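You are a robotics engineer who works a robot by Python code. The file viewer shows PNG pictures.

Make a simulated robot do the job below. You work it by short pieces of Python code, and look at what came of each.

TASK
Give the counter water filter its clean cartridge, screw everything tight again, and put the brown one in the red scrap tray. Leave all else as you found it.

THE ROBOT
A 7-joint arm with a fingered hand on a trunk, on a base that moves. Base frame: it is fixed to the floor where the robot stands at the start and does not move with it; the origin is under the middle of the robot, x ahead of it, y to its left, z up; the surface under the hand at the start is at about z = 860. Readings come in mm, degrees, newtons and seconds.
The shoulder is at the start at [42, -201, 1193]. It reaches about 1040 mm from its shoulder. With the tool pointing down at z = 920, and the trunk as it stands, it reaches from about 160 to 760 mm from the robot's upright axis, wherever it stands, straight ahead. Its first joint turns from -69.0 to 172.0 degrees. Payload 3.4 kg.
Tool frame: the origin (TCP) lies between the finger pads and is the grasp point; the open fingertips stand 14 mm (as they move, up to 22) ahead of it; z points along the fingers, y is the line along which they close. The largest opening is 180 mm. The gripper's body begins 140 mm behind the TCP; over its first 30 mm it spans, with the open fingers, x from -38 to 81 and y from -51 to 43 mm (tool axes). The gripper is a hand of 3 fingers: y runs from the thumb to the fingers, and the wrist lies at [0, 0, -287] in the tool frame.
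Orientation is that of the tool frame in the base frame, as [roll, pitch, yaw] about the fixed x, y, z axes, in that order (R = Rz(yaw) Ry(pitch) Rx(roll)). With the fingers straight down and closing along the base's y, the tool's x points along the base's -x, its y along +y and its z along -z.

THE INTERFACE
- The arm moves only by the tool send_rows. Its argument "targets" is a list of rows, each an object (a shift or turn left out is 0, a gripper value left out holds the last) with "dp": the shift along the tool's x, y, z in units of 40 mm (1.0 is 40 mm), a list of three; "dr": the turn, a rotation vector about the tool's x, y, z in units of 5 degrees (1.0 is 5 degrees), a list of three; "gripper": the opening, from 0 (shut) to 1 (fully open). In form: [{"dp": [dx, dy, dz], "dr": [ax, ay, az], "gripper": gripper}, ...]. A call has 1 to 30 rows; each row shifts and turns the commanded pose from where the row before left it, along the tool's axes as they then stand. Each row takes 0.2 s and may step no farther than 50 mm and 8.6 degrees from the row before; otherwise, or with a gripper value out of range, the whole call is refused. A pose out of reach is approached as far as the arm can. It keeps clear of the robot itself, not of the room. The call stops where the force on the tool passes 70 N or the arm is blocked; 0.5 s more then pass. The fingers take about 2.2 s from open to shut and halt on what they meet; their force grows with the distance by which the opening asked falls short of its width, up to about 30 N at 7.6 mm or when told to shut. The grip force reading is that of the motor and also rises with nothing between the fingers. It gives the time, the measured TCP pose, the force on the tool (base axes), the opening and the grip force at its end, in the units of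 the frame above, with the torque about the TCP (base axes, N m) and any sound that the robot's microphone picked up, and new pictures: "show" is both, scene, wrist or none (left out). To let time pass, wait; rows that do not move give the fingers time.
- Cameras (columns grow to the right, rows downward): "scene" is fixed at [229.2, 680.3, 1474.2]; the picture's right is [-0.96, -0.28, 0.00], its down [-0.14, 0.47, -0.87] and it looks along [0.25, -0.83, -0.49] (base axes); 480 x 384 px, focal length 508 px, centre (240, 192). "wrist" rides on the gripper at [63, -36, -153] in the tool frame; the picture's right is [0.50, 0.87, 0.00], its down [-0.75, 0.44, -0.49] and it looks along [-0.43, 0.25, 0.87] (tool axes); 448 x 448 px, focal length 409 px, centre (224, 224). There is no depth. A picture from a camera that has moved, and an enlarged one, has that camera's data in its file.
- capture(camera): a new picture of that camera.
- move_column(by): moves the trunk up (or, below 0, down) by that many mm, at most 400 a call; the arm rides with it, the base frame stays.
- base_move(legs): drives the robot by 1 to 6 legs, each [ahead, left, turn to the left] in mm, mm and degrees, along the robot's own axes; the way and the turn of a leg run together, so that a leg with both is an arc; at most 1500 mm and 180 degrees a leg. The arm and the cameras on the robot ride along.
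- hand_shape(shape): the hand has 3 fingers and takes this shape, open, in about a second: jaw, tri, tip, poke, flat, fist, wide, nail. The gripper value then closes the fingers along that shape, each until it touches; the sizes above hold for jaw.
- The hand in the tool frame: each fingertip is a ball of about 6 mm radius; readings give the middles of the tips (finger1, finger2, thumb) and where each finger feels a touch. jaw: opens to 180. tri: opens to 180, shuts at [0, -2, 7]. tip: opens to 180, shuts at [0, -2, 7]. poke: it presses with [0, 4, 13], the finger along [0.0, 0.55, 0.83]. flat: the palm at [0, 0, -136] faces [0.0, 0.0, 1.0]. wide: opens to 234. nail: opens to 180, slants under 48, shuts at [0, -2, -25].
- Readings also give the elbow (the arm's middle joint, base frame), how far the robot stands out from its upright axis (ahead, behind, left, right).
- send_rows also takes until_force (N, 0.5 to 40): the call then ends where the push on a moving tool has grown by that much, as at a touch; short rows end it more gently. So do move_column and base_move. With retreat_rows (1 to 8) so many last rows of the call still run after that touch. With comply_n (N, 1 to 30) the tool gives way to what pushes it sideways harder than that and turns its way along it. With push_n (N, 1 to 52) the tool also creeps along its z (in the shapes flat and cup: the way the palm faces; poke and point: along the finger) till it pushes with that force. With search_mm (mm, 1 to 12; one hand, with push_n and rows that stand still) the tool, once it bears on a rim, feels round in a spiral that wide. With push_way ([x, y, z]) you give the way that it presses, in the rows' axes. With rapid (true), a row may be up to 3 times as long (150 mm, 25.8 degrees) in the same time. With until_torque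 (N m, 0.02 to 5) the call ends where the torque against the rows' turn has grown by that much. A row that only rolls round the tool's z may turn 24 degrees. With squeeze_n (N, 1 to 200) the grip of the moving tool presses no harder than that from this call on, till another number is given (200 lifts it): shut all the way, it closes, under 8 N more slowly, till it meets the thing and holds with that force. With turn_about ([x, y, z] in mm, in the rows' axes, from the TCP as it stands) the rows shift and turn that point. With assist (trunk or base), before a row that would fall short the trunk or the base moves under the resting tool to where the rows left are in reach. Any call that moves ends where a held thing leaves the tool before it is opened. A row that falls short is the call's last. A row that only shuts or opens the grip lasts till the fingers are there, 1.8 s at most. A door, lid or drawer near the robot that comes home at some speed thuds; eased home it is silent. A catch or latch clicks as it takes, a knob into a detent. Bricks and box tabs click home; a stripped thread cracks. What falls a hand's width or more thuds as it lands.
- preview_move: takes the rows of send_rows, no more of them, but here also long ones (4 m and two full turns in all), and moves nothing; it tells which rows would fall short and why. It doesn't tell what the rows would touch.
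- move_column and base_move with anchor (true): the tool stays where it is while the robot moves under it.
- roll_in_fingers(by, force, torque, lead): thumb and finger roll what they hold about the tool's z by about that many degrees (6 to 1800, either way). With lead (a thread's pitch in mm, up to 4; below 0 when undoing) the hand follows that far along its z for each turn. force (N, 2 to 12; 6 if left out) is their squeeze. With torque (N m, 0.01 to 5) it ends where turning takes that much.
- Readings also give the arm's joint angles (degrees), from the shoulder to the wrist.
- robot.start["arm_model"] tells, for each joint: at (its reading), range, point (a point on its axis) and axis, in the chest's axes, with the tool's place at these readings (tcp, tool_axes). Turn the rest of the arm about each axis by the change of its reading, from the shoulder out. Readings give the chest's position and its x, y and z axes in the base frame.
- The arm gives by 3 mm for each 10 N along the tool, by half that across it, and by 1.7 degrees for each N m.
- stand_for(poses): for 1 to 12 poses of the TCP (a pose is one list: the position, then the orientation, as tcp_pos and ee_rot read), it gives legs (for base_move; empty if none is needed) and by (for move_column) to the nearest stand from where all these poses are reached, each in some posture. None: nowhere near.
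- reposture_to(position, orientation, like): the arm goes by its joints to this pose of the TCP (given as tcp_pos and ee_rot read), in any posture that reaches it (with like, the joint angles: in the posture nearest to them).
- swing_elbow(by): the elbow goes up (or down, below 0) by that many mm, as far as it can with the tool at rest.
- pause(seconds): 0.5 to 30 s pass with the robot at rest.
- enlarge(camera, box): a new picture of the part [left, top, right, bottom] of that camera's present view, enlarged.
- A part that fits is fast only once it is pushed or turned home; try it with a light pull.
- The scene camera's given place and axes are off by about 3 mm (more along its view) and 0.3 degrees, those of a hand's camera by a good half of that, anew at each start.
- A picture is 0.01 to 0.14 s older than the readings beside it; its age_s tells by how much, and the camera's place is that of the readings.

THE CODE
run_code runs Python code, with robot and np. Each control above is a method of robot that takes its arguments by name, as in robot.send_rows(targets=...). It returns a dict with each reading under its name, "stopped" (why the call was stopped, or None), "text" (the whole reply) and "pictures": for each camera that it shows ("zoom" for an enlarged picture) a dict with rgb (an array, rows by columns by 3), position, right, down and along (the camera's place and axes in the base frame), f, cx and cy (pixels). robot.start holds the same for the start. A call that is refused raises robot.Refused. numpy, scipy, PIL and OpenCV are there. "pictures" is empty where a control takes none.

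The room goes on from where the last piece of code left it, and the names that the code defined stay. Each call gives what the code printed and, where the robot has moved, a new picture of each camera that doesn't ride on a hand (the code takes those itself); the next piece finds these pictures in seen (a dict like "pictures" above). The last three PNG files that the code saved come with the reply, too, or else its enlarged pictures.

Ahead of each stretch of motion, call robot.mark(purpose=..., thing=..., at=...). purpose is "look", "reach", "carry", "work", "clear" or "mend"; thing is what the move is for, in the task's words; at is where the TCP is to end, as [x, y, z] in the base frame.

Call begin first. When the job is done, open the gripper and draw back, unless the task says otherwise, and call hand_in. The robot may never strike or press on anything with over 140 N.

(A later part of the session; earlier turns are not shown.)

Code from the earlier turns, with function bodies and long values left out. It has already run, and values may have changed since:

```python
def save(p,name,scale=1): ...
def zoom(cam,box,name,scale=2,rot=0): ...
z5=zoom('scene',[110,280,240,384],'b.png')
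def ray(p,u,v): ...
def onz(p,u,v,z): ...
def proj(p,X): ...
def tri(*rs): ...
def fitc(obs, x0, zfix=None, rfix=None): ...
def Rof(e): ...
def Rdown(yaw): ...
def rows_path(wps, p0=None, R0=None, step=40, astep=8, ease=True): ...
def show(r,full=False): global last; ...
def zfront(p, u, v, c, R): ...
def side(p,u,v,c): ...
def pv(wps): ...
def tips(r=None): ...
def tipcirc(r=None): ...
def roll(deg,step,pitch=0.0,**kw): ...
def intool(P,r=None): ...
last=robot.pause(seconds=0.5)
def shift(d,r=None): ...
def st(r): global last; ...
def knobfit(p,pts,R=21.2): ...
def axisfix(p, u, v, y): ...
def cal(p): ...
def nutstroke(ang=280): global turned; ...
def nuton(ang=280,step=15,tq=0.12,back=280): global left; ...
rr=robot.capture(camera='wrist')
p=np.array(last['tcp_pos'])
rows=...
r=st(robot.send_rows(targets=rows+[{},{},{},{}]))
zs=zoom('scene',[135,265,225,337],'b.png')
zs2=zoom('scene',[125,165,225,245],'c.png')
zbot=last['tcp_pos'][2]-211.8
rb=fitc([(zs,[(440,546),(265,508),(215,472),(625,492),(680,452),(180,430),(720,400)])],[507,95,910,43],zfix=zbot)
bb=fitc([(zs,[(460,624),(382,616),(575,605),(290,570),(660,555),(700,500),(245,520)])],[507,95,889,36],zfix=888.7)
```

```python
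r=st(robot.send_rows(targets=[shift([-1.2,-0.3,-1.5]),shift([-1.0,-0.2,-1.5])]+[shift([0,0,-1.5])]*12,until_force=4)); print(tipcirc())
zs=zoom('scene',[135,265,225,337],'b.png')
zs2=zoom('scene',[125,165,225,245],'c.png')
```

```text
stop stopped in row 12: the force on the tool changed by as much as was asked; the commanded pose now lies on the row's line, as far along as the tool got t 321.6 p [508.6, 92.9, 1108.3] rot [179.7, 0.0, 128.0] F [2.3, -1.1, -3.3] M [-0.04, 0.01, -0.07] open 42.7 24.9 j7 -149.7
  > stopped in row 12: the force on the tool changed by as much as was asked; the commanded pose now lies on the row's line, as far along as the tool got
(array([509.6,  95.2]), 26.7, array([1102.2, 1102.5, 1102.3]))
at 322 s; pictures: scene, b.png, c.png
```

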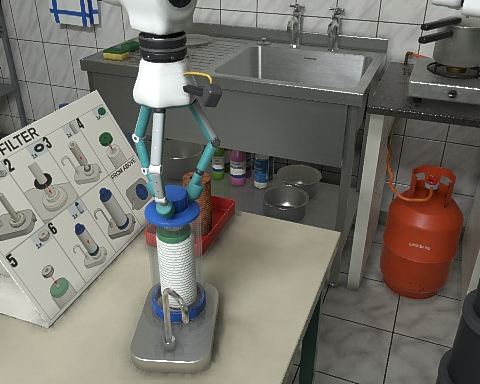

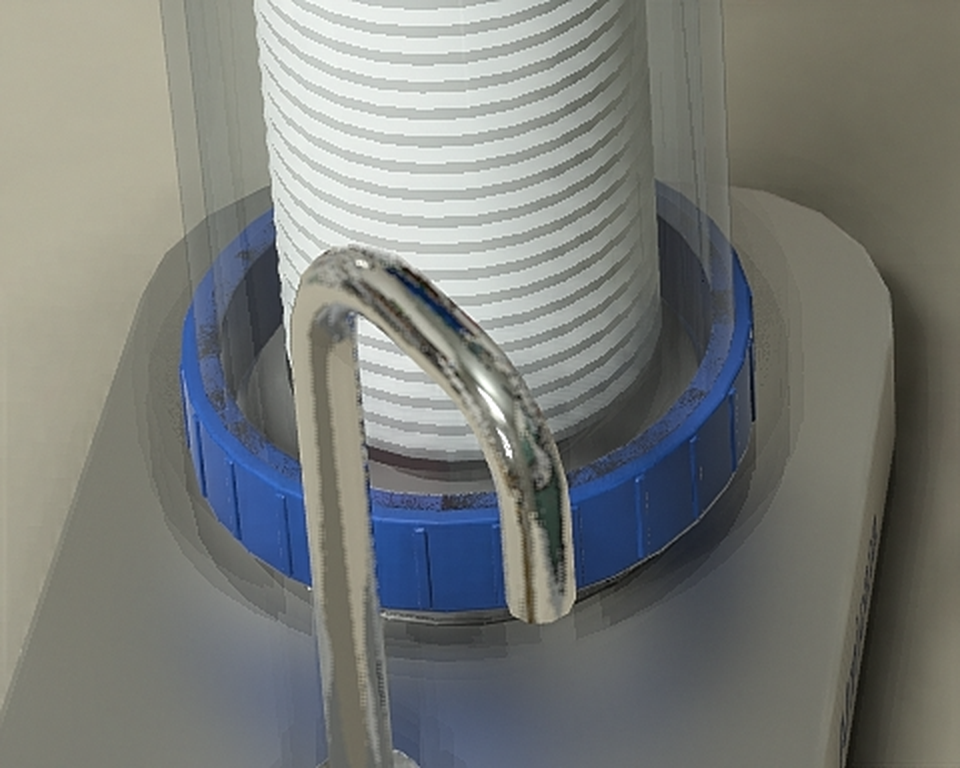

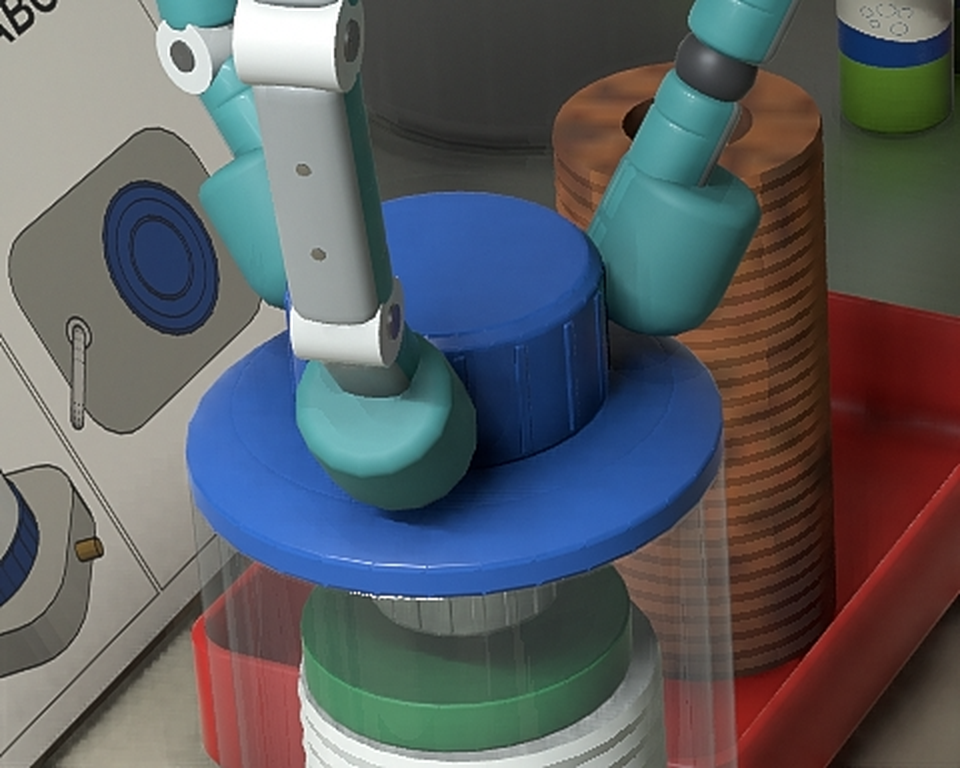

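```python
robot.mark(purpose='work',thing='filter housing',at=[510.5,96,1099])
j0=last['joint angles'][6]
rows=[shift([0.7,-0.3,-1.6])]+roll(60,10,3)+roll(90,15,3)+[{},{},{}]
r=st(robot.send_rows(targets=rows,turn_about=[1.9,2.7,0],until_force=8,until_torque=0.25)); hturn=r['joint angles'][6]-j0; print(hturn,tipcirc(),r['chest position'])
zs=zoom('scene',[135,265,225,337],'b.png')
zk=zoom('wrist',[150,130,300,280],'a.png')
```

```text
stop None t 324.9 p [509.9, 99.4, 1106.0] rot [-179.5, -0.2, -21.8] F [1.41, -2.7, -0.71] M [-0.01, -0.04, 0.04] open 42.0 25.1 j7 -0.1
149.6 (array([511.6,  96.3]), 26.43, array([1099.6, 1099.7, 1098.9])) [5.3, -4.0, 1366.2]
at 325 s; pictures: scene, b.png, a.png
```

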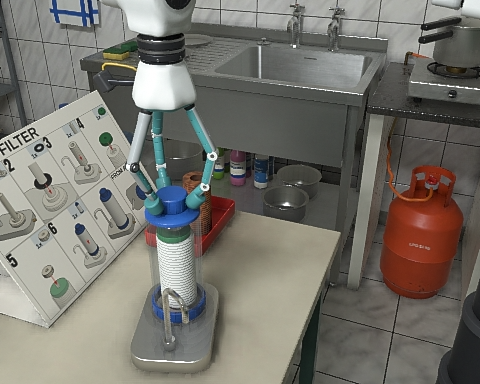

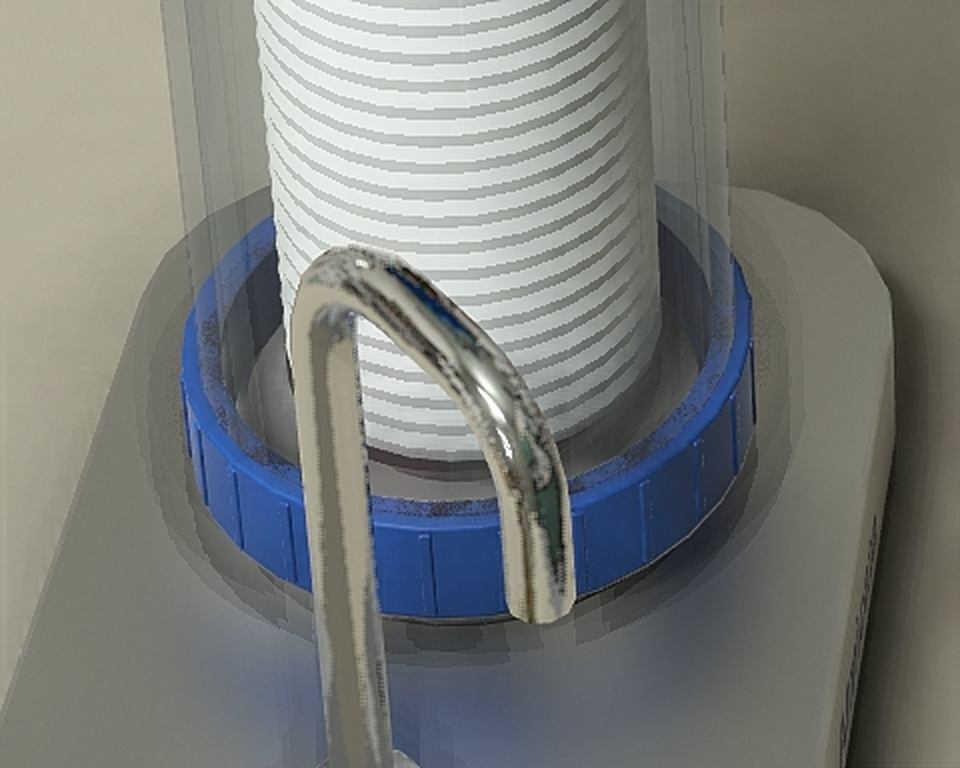

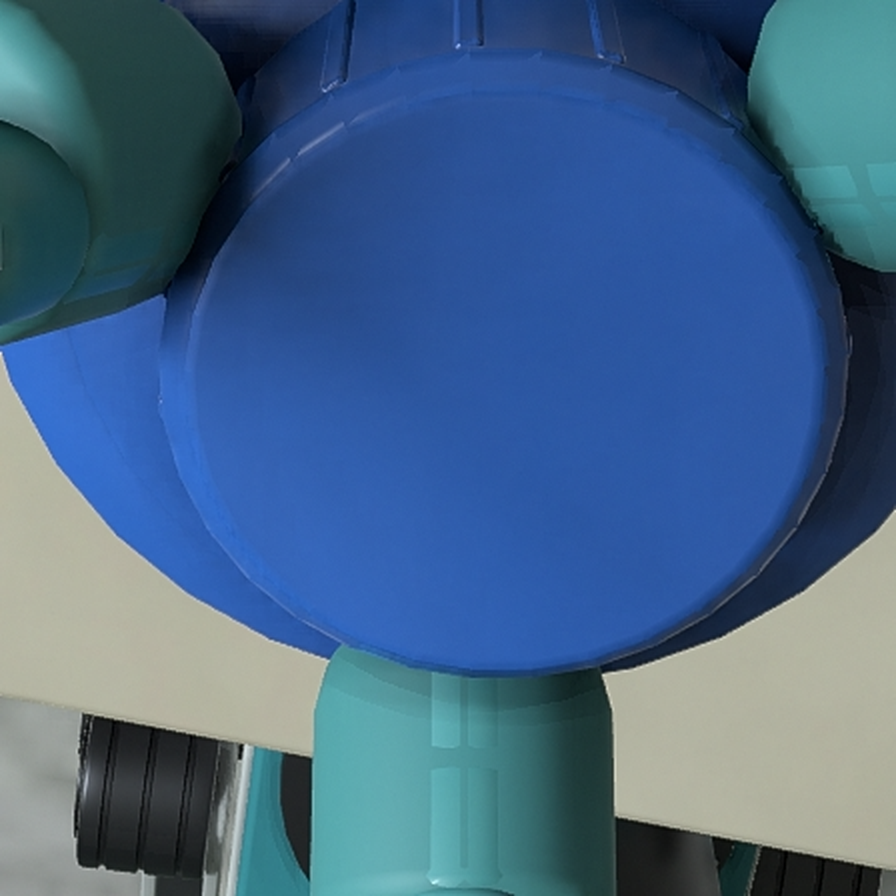

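```python
j0=last['joint angles'][6]
rows=[shift([0.3,-0.6,-0.3])]+roll(150,15,3)+[{},{}]
r=st(robot.send_rows(targets=rows,turn_about=[1.9,2.7,0],until_force=8,until_torque=0.25)); hturn+=r['joint angles'][6]-j0; print(hturn,tipcirc(),r['chest position'])
def rewind(back=300,A=(510.9,95.9)):
    # open, wind back, centre on the axis at the knob's present height, level
    ztop=1101.3+3*max(0,930-hturn)/360
    F=np.array(last.get('mean force',last['contact_force']))
    d=np.r_[np.array(A)-np.array(last['tcp_pos'][:2]),ztop-3.3-last['tcp_pos'][2]]+F*0.3
    lv=(Rof(last['ee_rot']).inv()*Rdown(last['ee_rot'][2])).as_rotvec(degrees=True)*0.5
    rows=[{'gripper':0.34},dict(shift(d),dr=(lv/5).tolist())]+roll(-back,24)+[{},{}]
    r=st(robot.send_rows(targets=rows)); return r
if not r['stopped']: r=rewind()
zs=zoom('scene',[135,265,225,337],'b.png')
zk=zoom('wrist',[150,130,300,280],'a.png')
```

```text
stop None t 328.1 p [513.3, 93.1, 1105.7] rot [-180.0, 0.0, -171.8] F [-0.83, 2.09, -0.27] M [-0.06, 0.0, 0.01] open 41.7 24.2 j7 148.5
298.2 (array([511.3,  95.4]), 26.6, array([1099.9, 1100. , 1098.4])) [5.6, -1.7, 1367.8]
stop None t 332.7 p [511.3, 96.3, 1101.3] rot [179.8, -0.1, 128.4] F [-0.39, -0.33, 0.18] M [-0.02, 0.02, -0.01] open 61.7 0.0 j7 -150.4
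at 333 s; pictures: scene, b.png, a.png
```

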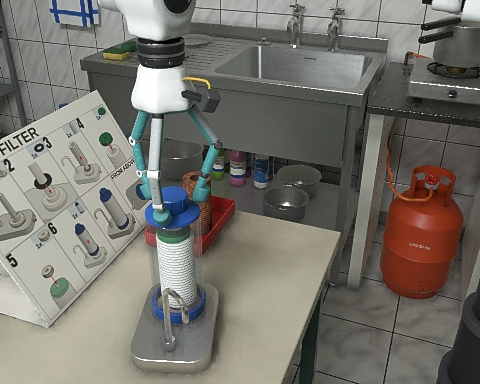

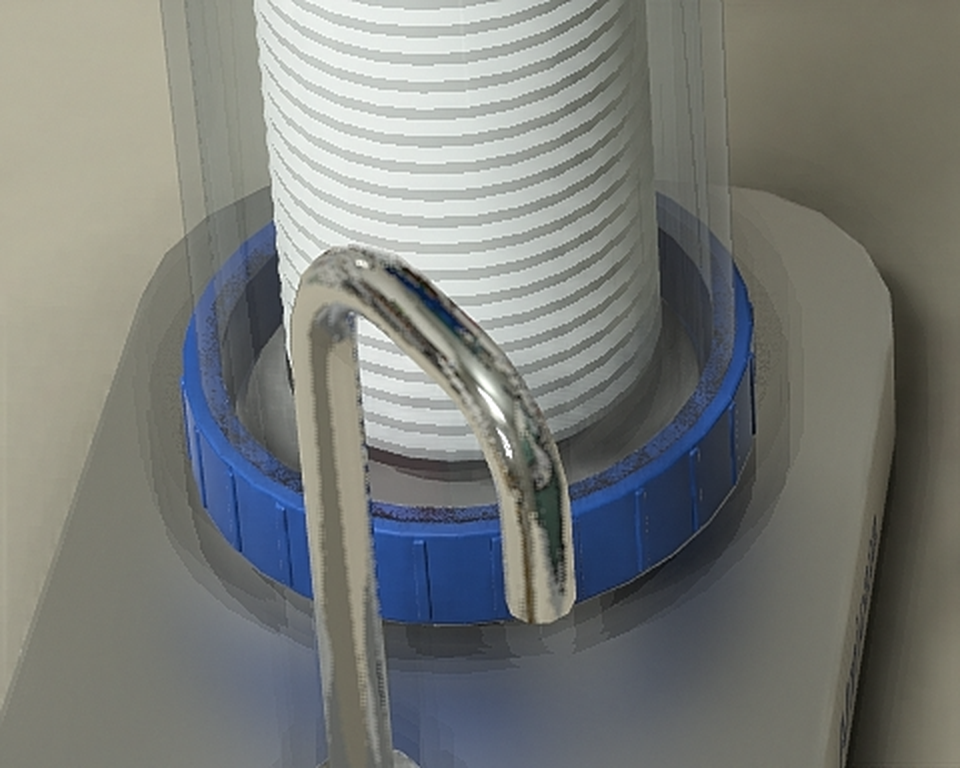

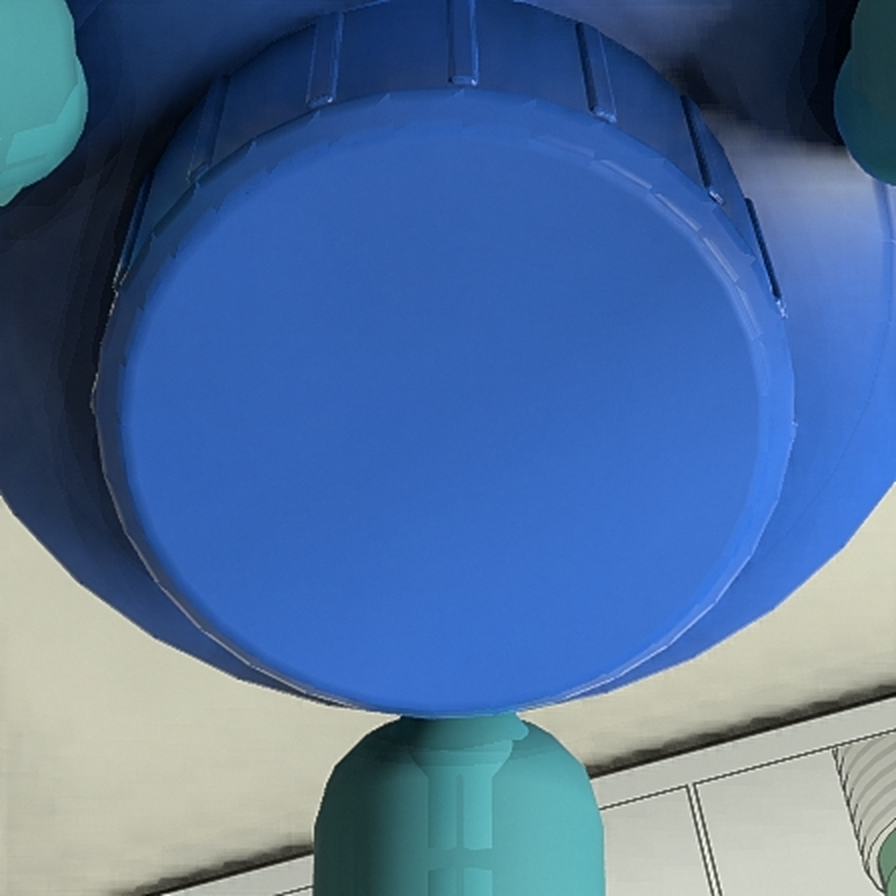

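```python
def hstroke(ang=300,step=15,tq=0.22,pre=(0,0,0)):
    global hturn
    r=st(robot.send_rows(targets=[shift(pre),{'gripper':0.0},{}],squeeze_n=25)); c=tipcirc()[0]
    e=intool([*c,last['tcp_pos'][2]]); print('   e',e)
    e=np.r_[0.7*e[:2],0]; j0=r['joint angles'][6]
    r=st(robot.send_rows(targets=roll(ang,step,3.2)+[{},{}],turn_about=e.tolist(),until_force=8,until_torque=tq)); hturn+=r['joint angles'][6]-j0
    print('   ',hturn,tipcirc(),r['chest position']); return r
r=hstroke(pre=(-0.3,-0.4,0.8))
if not r['stopped']: r=rewind()
zs=zoom('scene',[135,265,225,337],'b.png')
zk=zoom('wrist',[150,130,300,280],'a.png')
```

```text
stop None t 334.3 p [509.8, 96.5, 1102.2] rot [179.8, -0.1, 128.3] F [-0.73, -1.07, -0.06] M [-0.02, -0.05, 0.0] open 43.3 25.4 j7 -150.0
   e [-1.9  1.9  0. ]
stop None t 339.0 p [508.6, 95.0, 1100.2] rot [179.7, -0.2, -171.6] F [-3.54, -3.33, 0.2] M [0.01, 0.02, 0.02] open 43.2 24.8 j7 148.5
    596.7 (array([510.2,  97.2]), 26.7, array([1092.3, 1093.1, 1094.2])) [4.8, -3.0, 1364.8]
stop None t 344.4 p [511.7, 95.8, 1100.7] rot [179.7, 0.2, 128.1] F [-0.09, -0.12, 0.36] M [0.0, 0.0, -0.03] open 62.5 0.0 j7 -150.1
at 344 s; pictures: scene, b.png, a.png
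```

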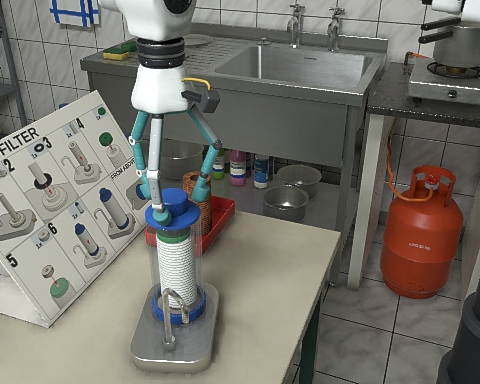

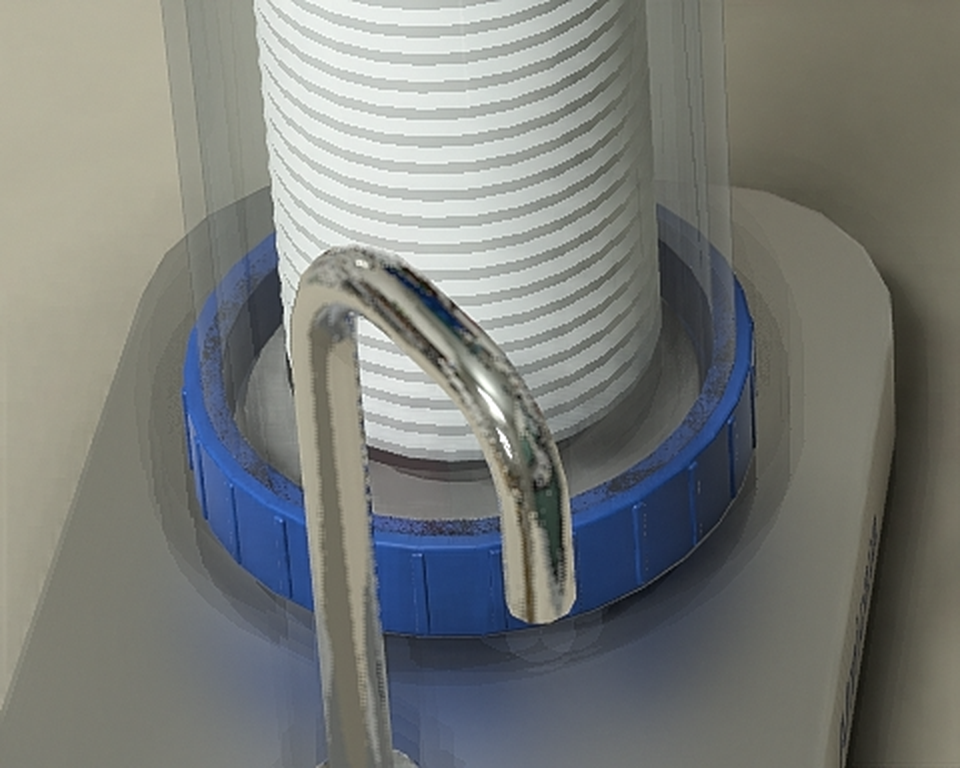

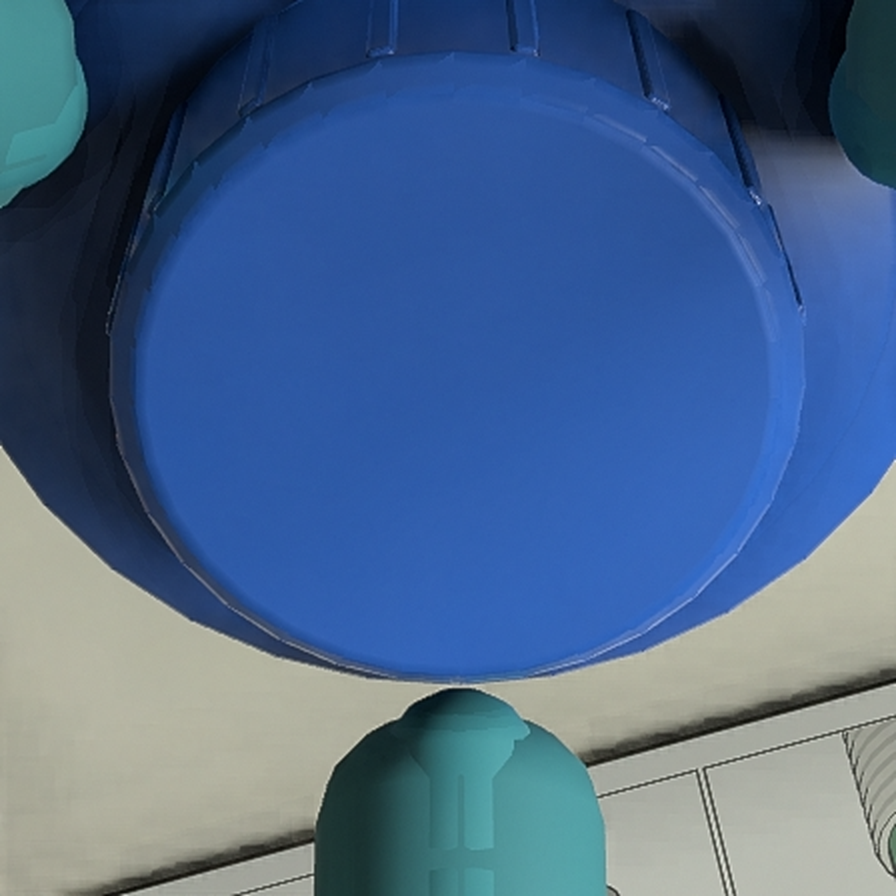

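```python
r=hstroke(step=12,tq=0.2,pre=(0,0,0))
zs=zoom('scene',[135,265,225,337],'b.png')
zk=zoom('wrist',[150,130,300,280],'a.png')
```

```text
stop None t 346.1 p [511.1, 94.4, 1100.4] rot [179.7, 0.2, 128.0] F [-0.1, -0.14, 0.18] M [0.03, -0.01, 0.0] open 44.7 25.4 j7 -150.0
   e [ 0.9 -0.2 -0. ]
stop None t 351.8 p [512.7, 95.9, 1098.8] rot [179.9, 0.4, -171.8] F [-0.35, 3.27, 0.11] M [0.08, 0.0, 0.04] open 44.6 24.9 j7 148.9
    895.6 (array([511.7,  96. ]), 27.08, array([1091.5, 1092.3, 1092.8])) [5.5, -0.7, 1368.6]
at 352 s; pictures: scene, b.png, a.png
```

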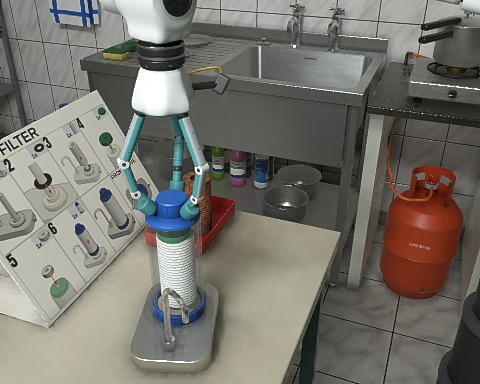

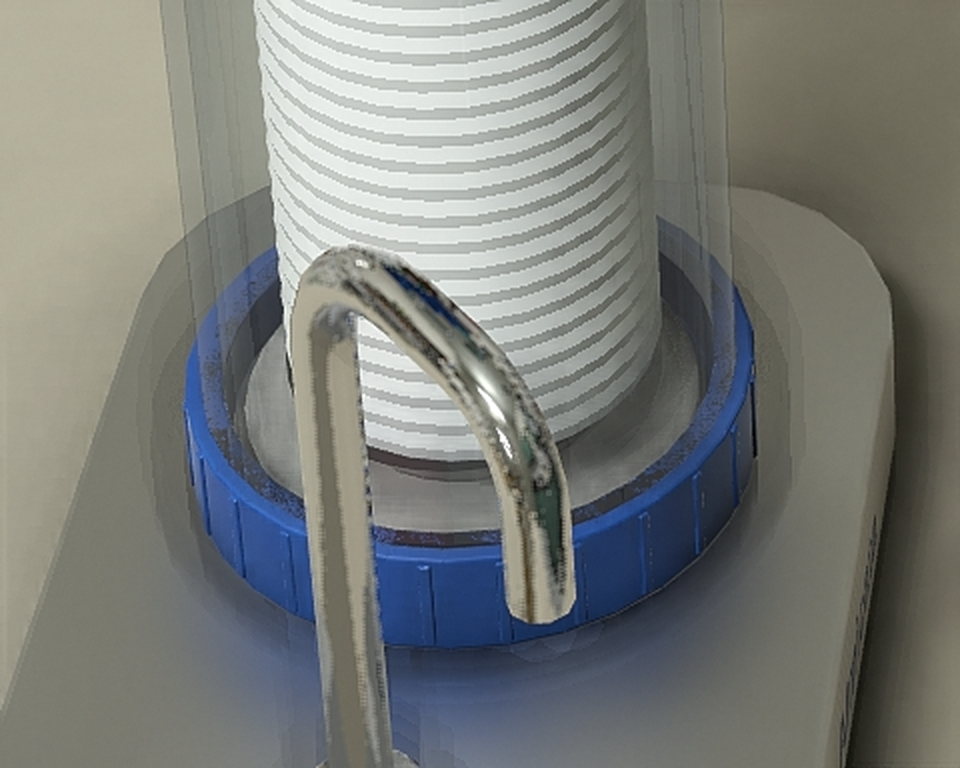

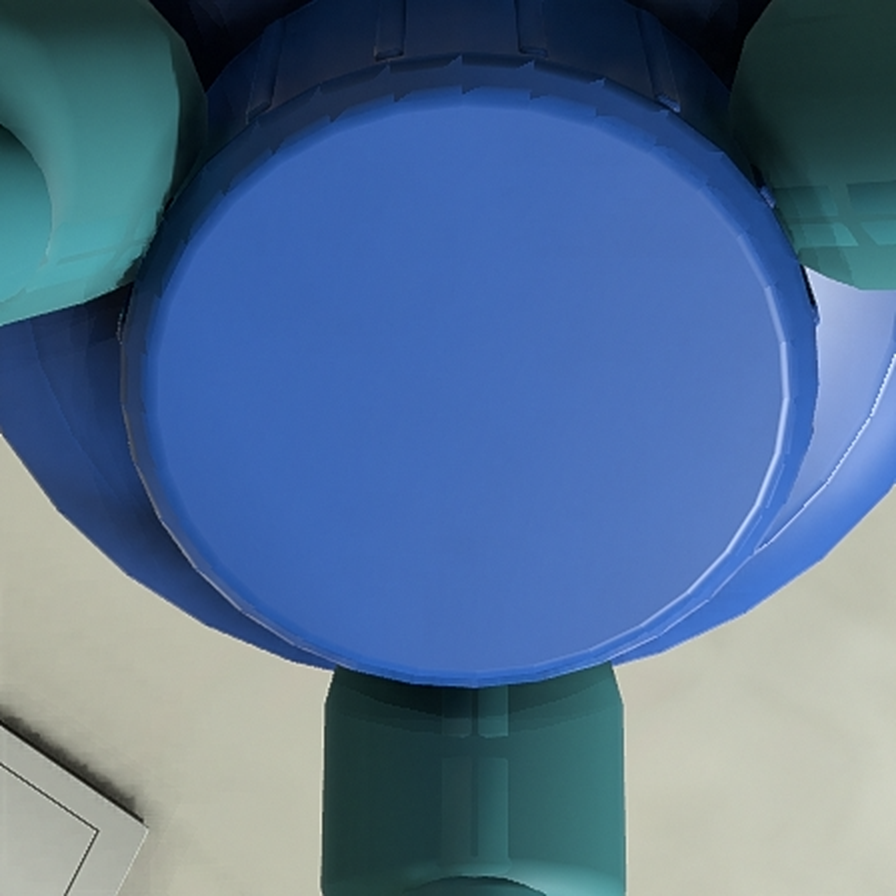

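```python
print(zfront(zs,440,647,(506.7,95),43.3), zfront(z5,500,373,(507,105),43.3))
r=rewind(back=230,A=(511.2,95.8))
zk=zoom('wrist',[150,130,300,280],'a.png')
```

```text
[495.7 136.9 890.3] [490.  144.8 889. ]
stop None t 355.8 p [510.8, 95.9, 1098.1] rot [179.9, 0.1, 58.3] F [0.08, -0.01, -0.01] M [0.01, 0.04, -0.02] open 62.7 0.2 j7 -80.3
at 356 s; pictures: scene, a.png
```

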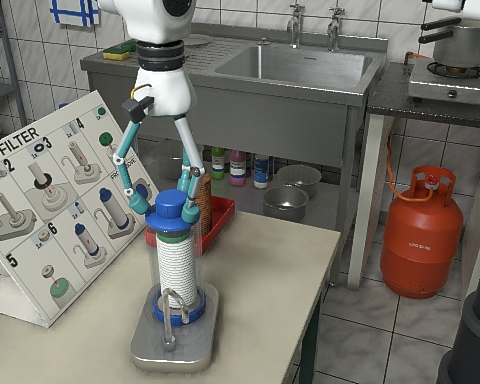

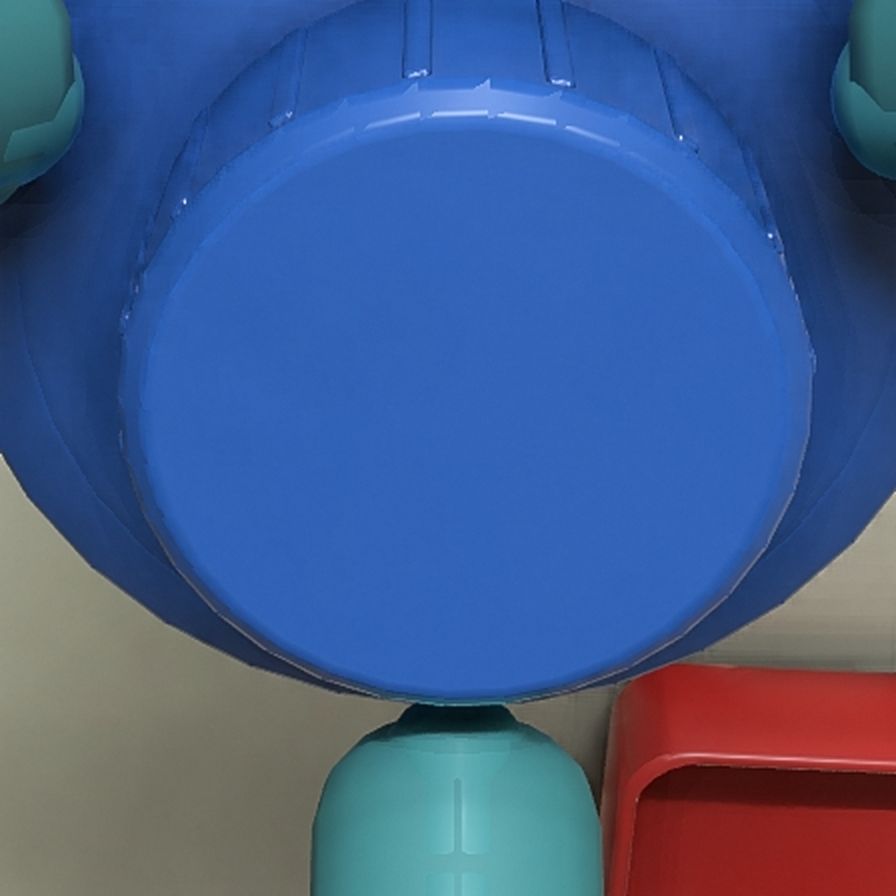

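```python
r=hstroke(ang=208,step=8,tq=0.2,pre=(0.3,0,0.3))
zs=zoom('scene',[135,265,225,337],'b.png')
zk=zoom('wrist',[150,130,300,280],'a.png')
zb_=zoom('scene',[110,270,250,384],'c.png')
```

```text
stop None t 357.6 p [510.0, 97.4, 1097.7] rot [179.9, 0.1, 58.3] F [-1.49, 0.89, 0.41] M [-0.04, -0.07, 0.04] open 44.3 24.6 j7 -80.2
   e [-0.2  1.5  0. ]
stop stopped in row 23: the torque grew by the amount asked; the commanded pose is now the measured one t 362.8 p [512.8, 95.1, 1096.4] rot [179.7, -0.1, -114.7] F [0.2, 0.6, 1.7] M [0.03, 0.06, 0.12] open 44.6 25.1 j7 91.3
  > stopped in row 23: the torque grew by the amount asked; the commanded pose is now the measured one
    1067.1 (array([511.4,  95.2]), 26.83, array([1089.2, 1090. , 1090.5])) [5.7, -2.0, 1362.6]
at 363 s; pictures: scene, b.png, a.png, c.png
```

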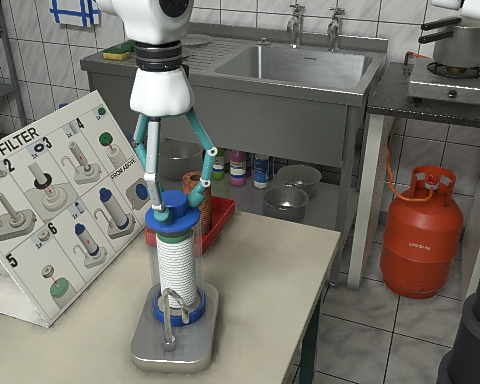

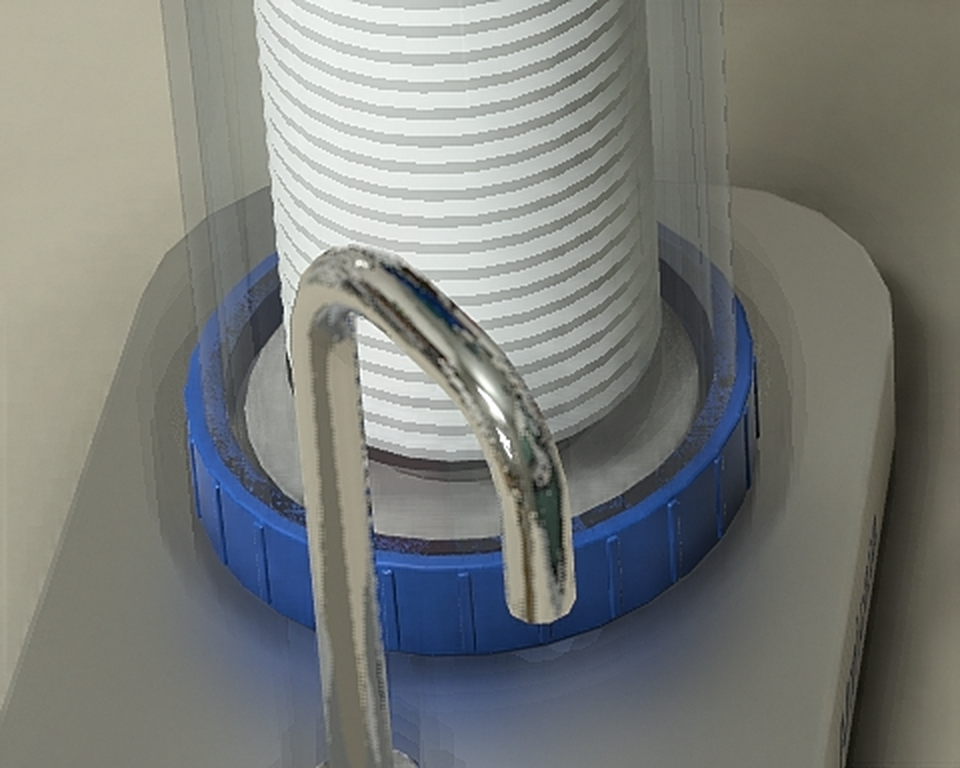

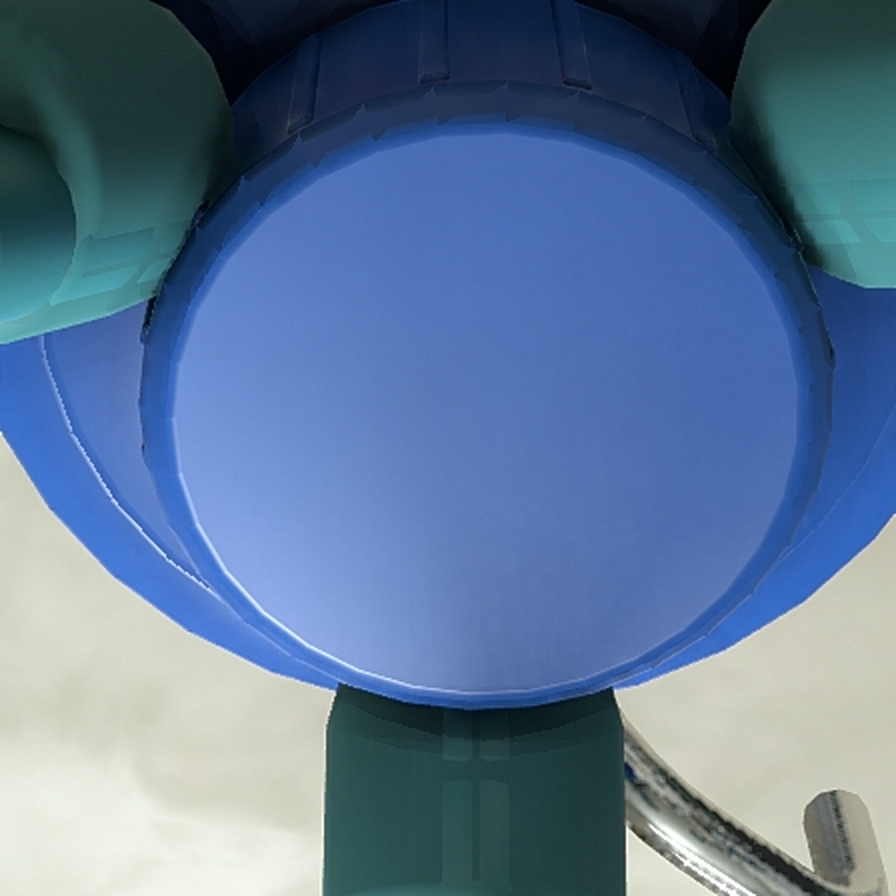

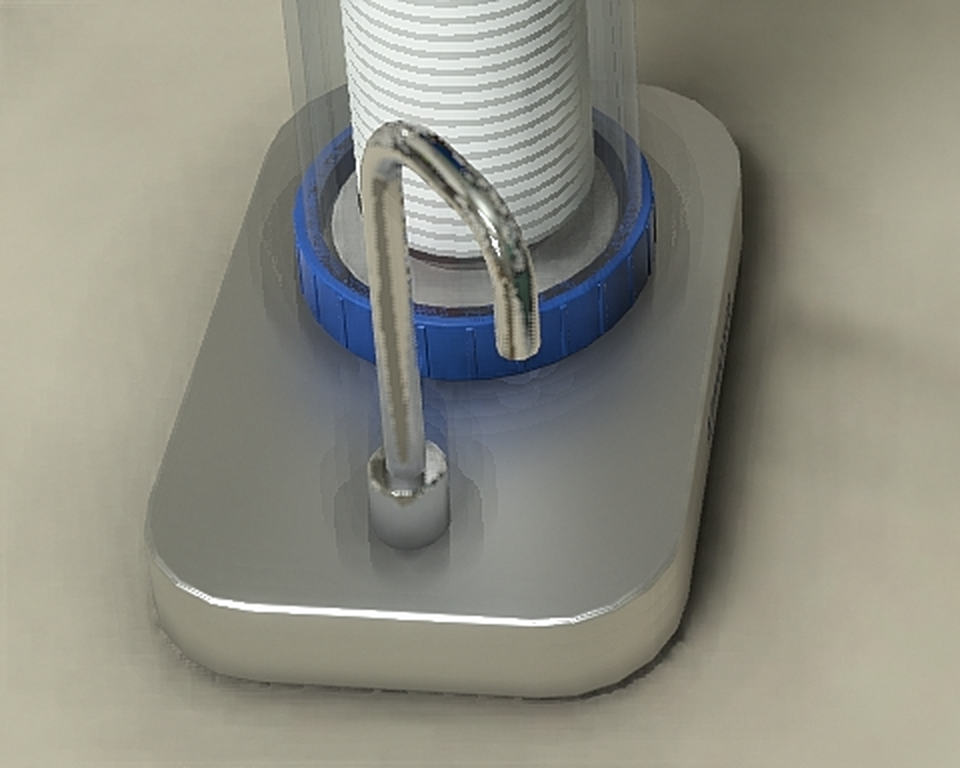

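```python
j0=last['joint angles'][6]
r=st(robot.send_rows(targets=roll(50,2,3)+[{},{}],turn_about=[-0.2,1.1,0],until_force=8,until_torque=0.33,squeeze_n=28)); hturn+=r['joint angles'][6]-j0; print(hturn,tipcirc())
zs=zoom('scene',[135,265,225,337],'b.png')
zk=zoom('wrist',[150,130,300,280],'a.png')
zb_=zoom('scene',[110,270,250,384],'c.png')
```

```text
stop stopped in row 9: the torque grew by the amount asked; the commanded pose is now the measured one t 365.9 p [512.7, 95.3, 1096.4] rot [179.8, -0.3, -126.5] F [2.0, -2.1, -0.5] M [-0.03, 0.04, 0.41] open 44.4 27.8 j7 103.1
  > stopped in row 9: the torque grew by the amount asked; the commanded pose is now the measured one
1078.8999999999999 (array([511.5,  95.7]), 26.7, array([1089.1, 1090.7, 1090.5]))
at 366 s; pictures: scene, b.png, a.png, c.png
```

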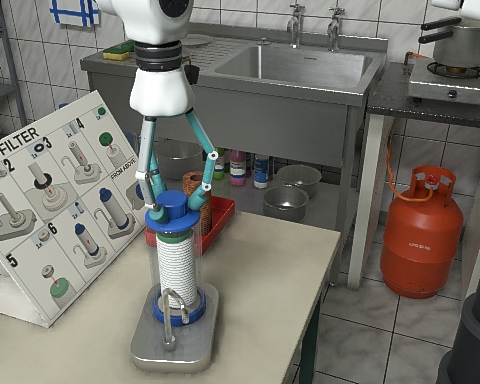

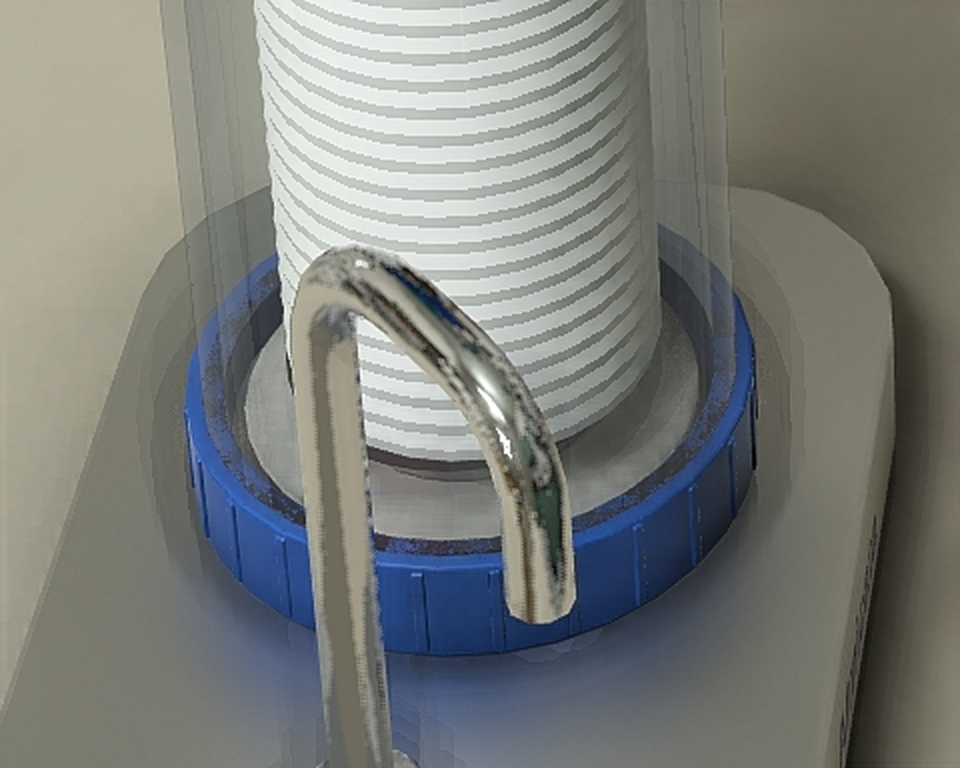

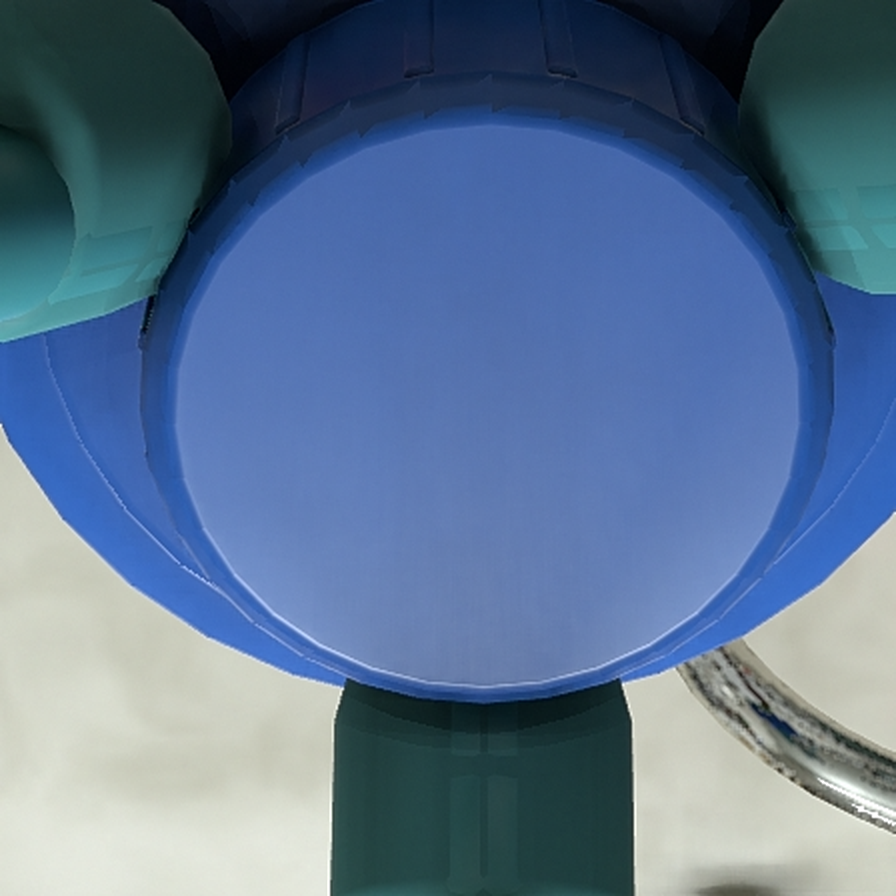

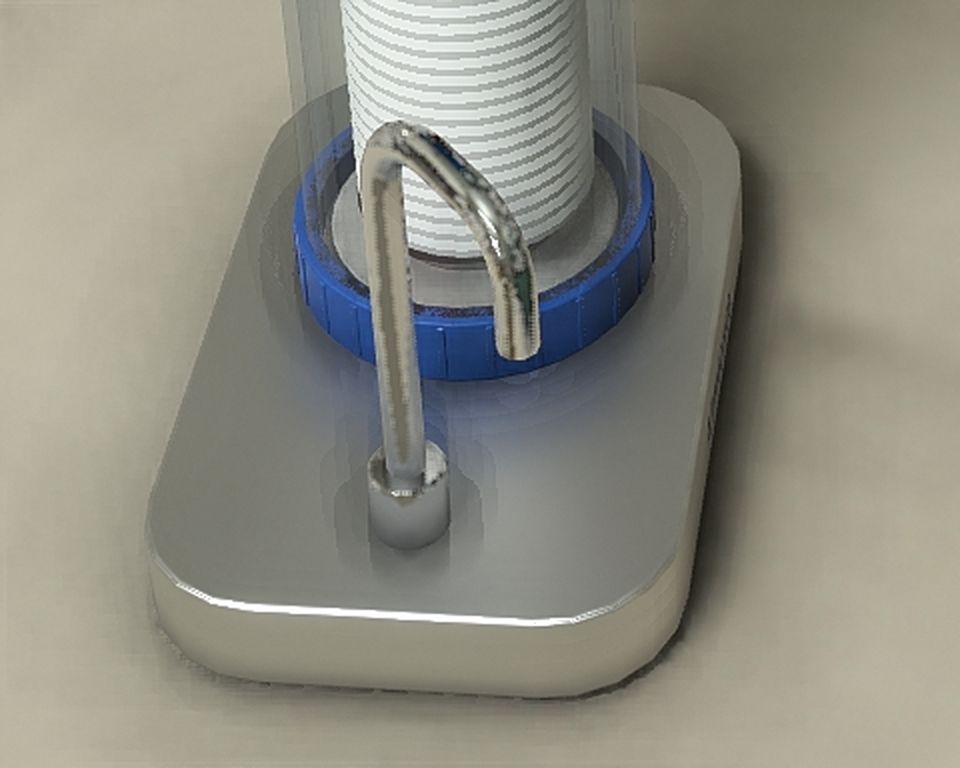

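```python
j0=last['joint angles'][6]
r=st(robot.send_rows(targets=[shift([0.4,-0.4,0])]+roll(15,1.25,3)+[{},{}],turn_about=[-0.2,1.1,0],until_force=7,until_torque=0.3,squeeze_n=30)); hturn+=r['joint angles'][6]-j0; print(hturn,tipcirc())
zs=zoom('scene',[135,265,225,337],'b.png')
zk=zoom('wrist',[150,130,300,280],'a.png')
zb_=zoom('scene',[110,270,250,384],'c.png')
```

```text
stop stopped in row 5: the torque grew by the amount asked; the commanded pose is now the measured one t 367.7 p [513.1, 95.1, 1096.3] rot [179.7, -0.2, -129.0] F [1.3, 0.9, 0.1] M [0.01, 0.04, 0.67] open 44.4 30.7 j7 105.6
  > stopped in row 5: the torque grew by the amount asked; the commanded pose is now the measured one
1081.3999999999999 (array([511.7,  95.3]), 26.69, array([1089.1, 1090.8, 1090.4]))
at 368 s; pictures: scene, b.png, a.png, c.png
```

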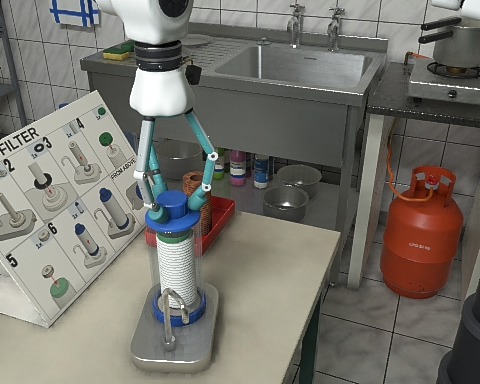

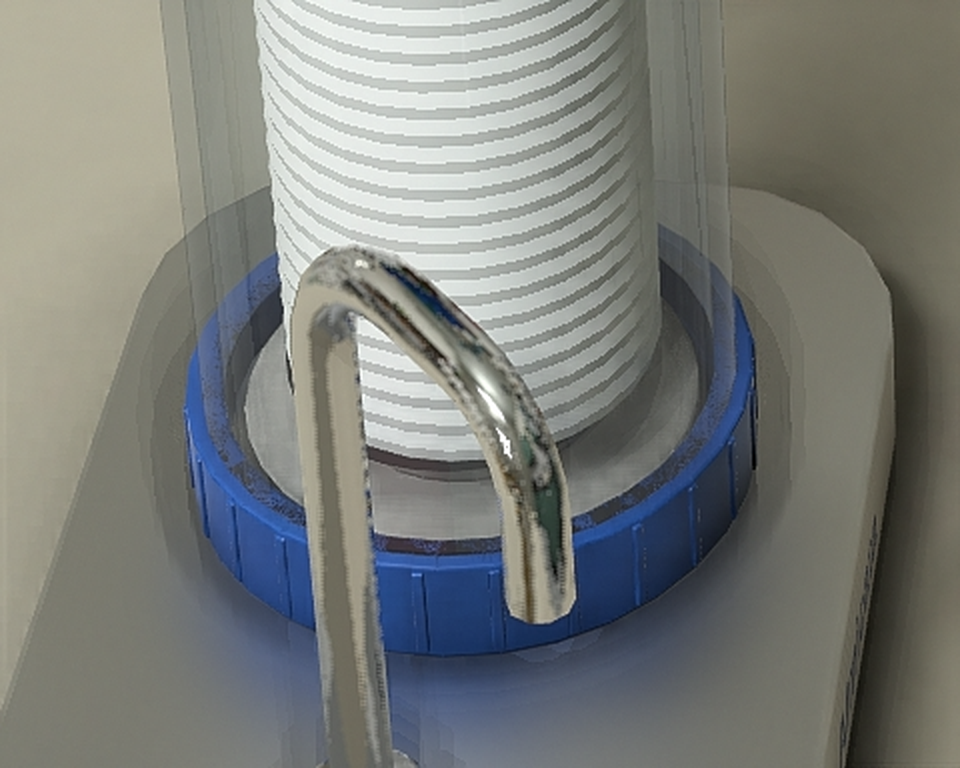

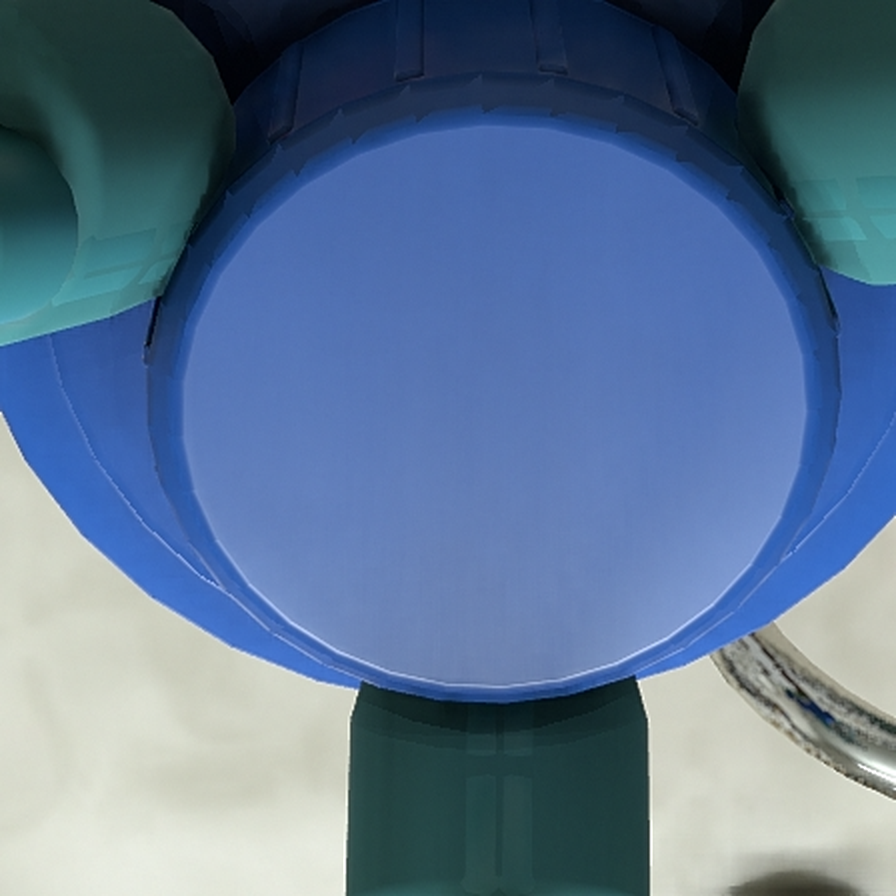

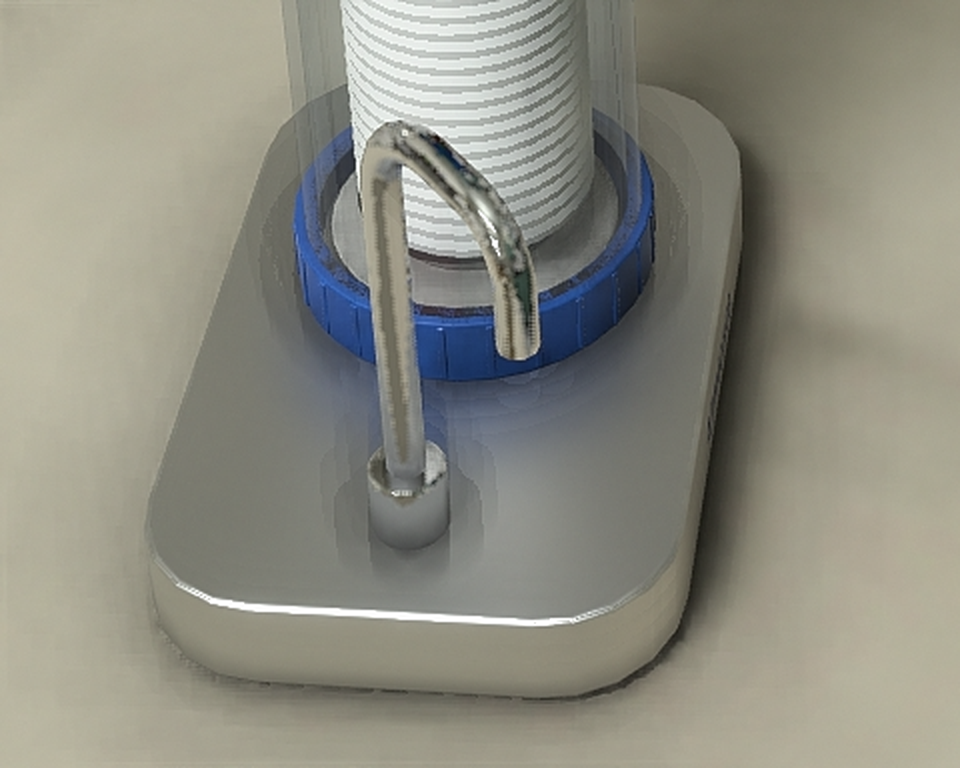

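```python
print('ring bottom z',zfront(zs,440,656,(506.7,95),43.3)[2],'at start',zfront(z5,500,373,(507,105),43.3)[2])
robot.mark(purpose='clear',thing='filter housing',at=[440,-10,1215])
p=np.array(last['tcp_pos'])
rows=[{'gripper':0.38}]+rows_path([(p+[-1,0,45],None,0.5,16),((485,55,1190),None,1.0,30),((440,-10,1215),None,1.0,28)])+[{},{}]
r=st(robot.send_rows(targets=rows,squeeze_n=200))
za=zoom('scene',[100,160,310,384],'a.png')
zb=zoom('scene',[130,180,230,260],'b.png')
rr=robot.capture(camera='wrist'); save(rr['pictures']['wrist'],'c.png',2)
```

```text
ring bottom z 888.4983915306623 at start 889.0176009333547
stop None t 371.3 p [436.6, -9.2, 1216.0] rot [179.8, 0.0, -130.1] F [-0.52, -0.85, -0.13] M [0.0, 0.0, 0.0] open 179.9 0.0 j7 112.2
at 371 s; pictures: scene, a.png, b.png, c.png
```

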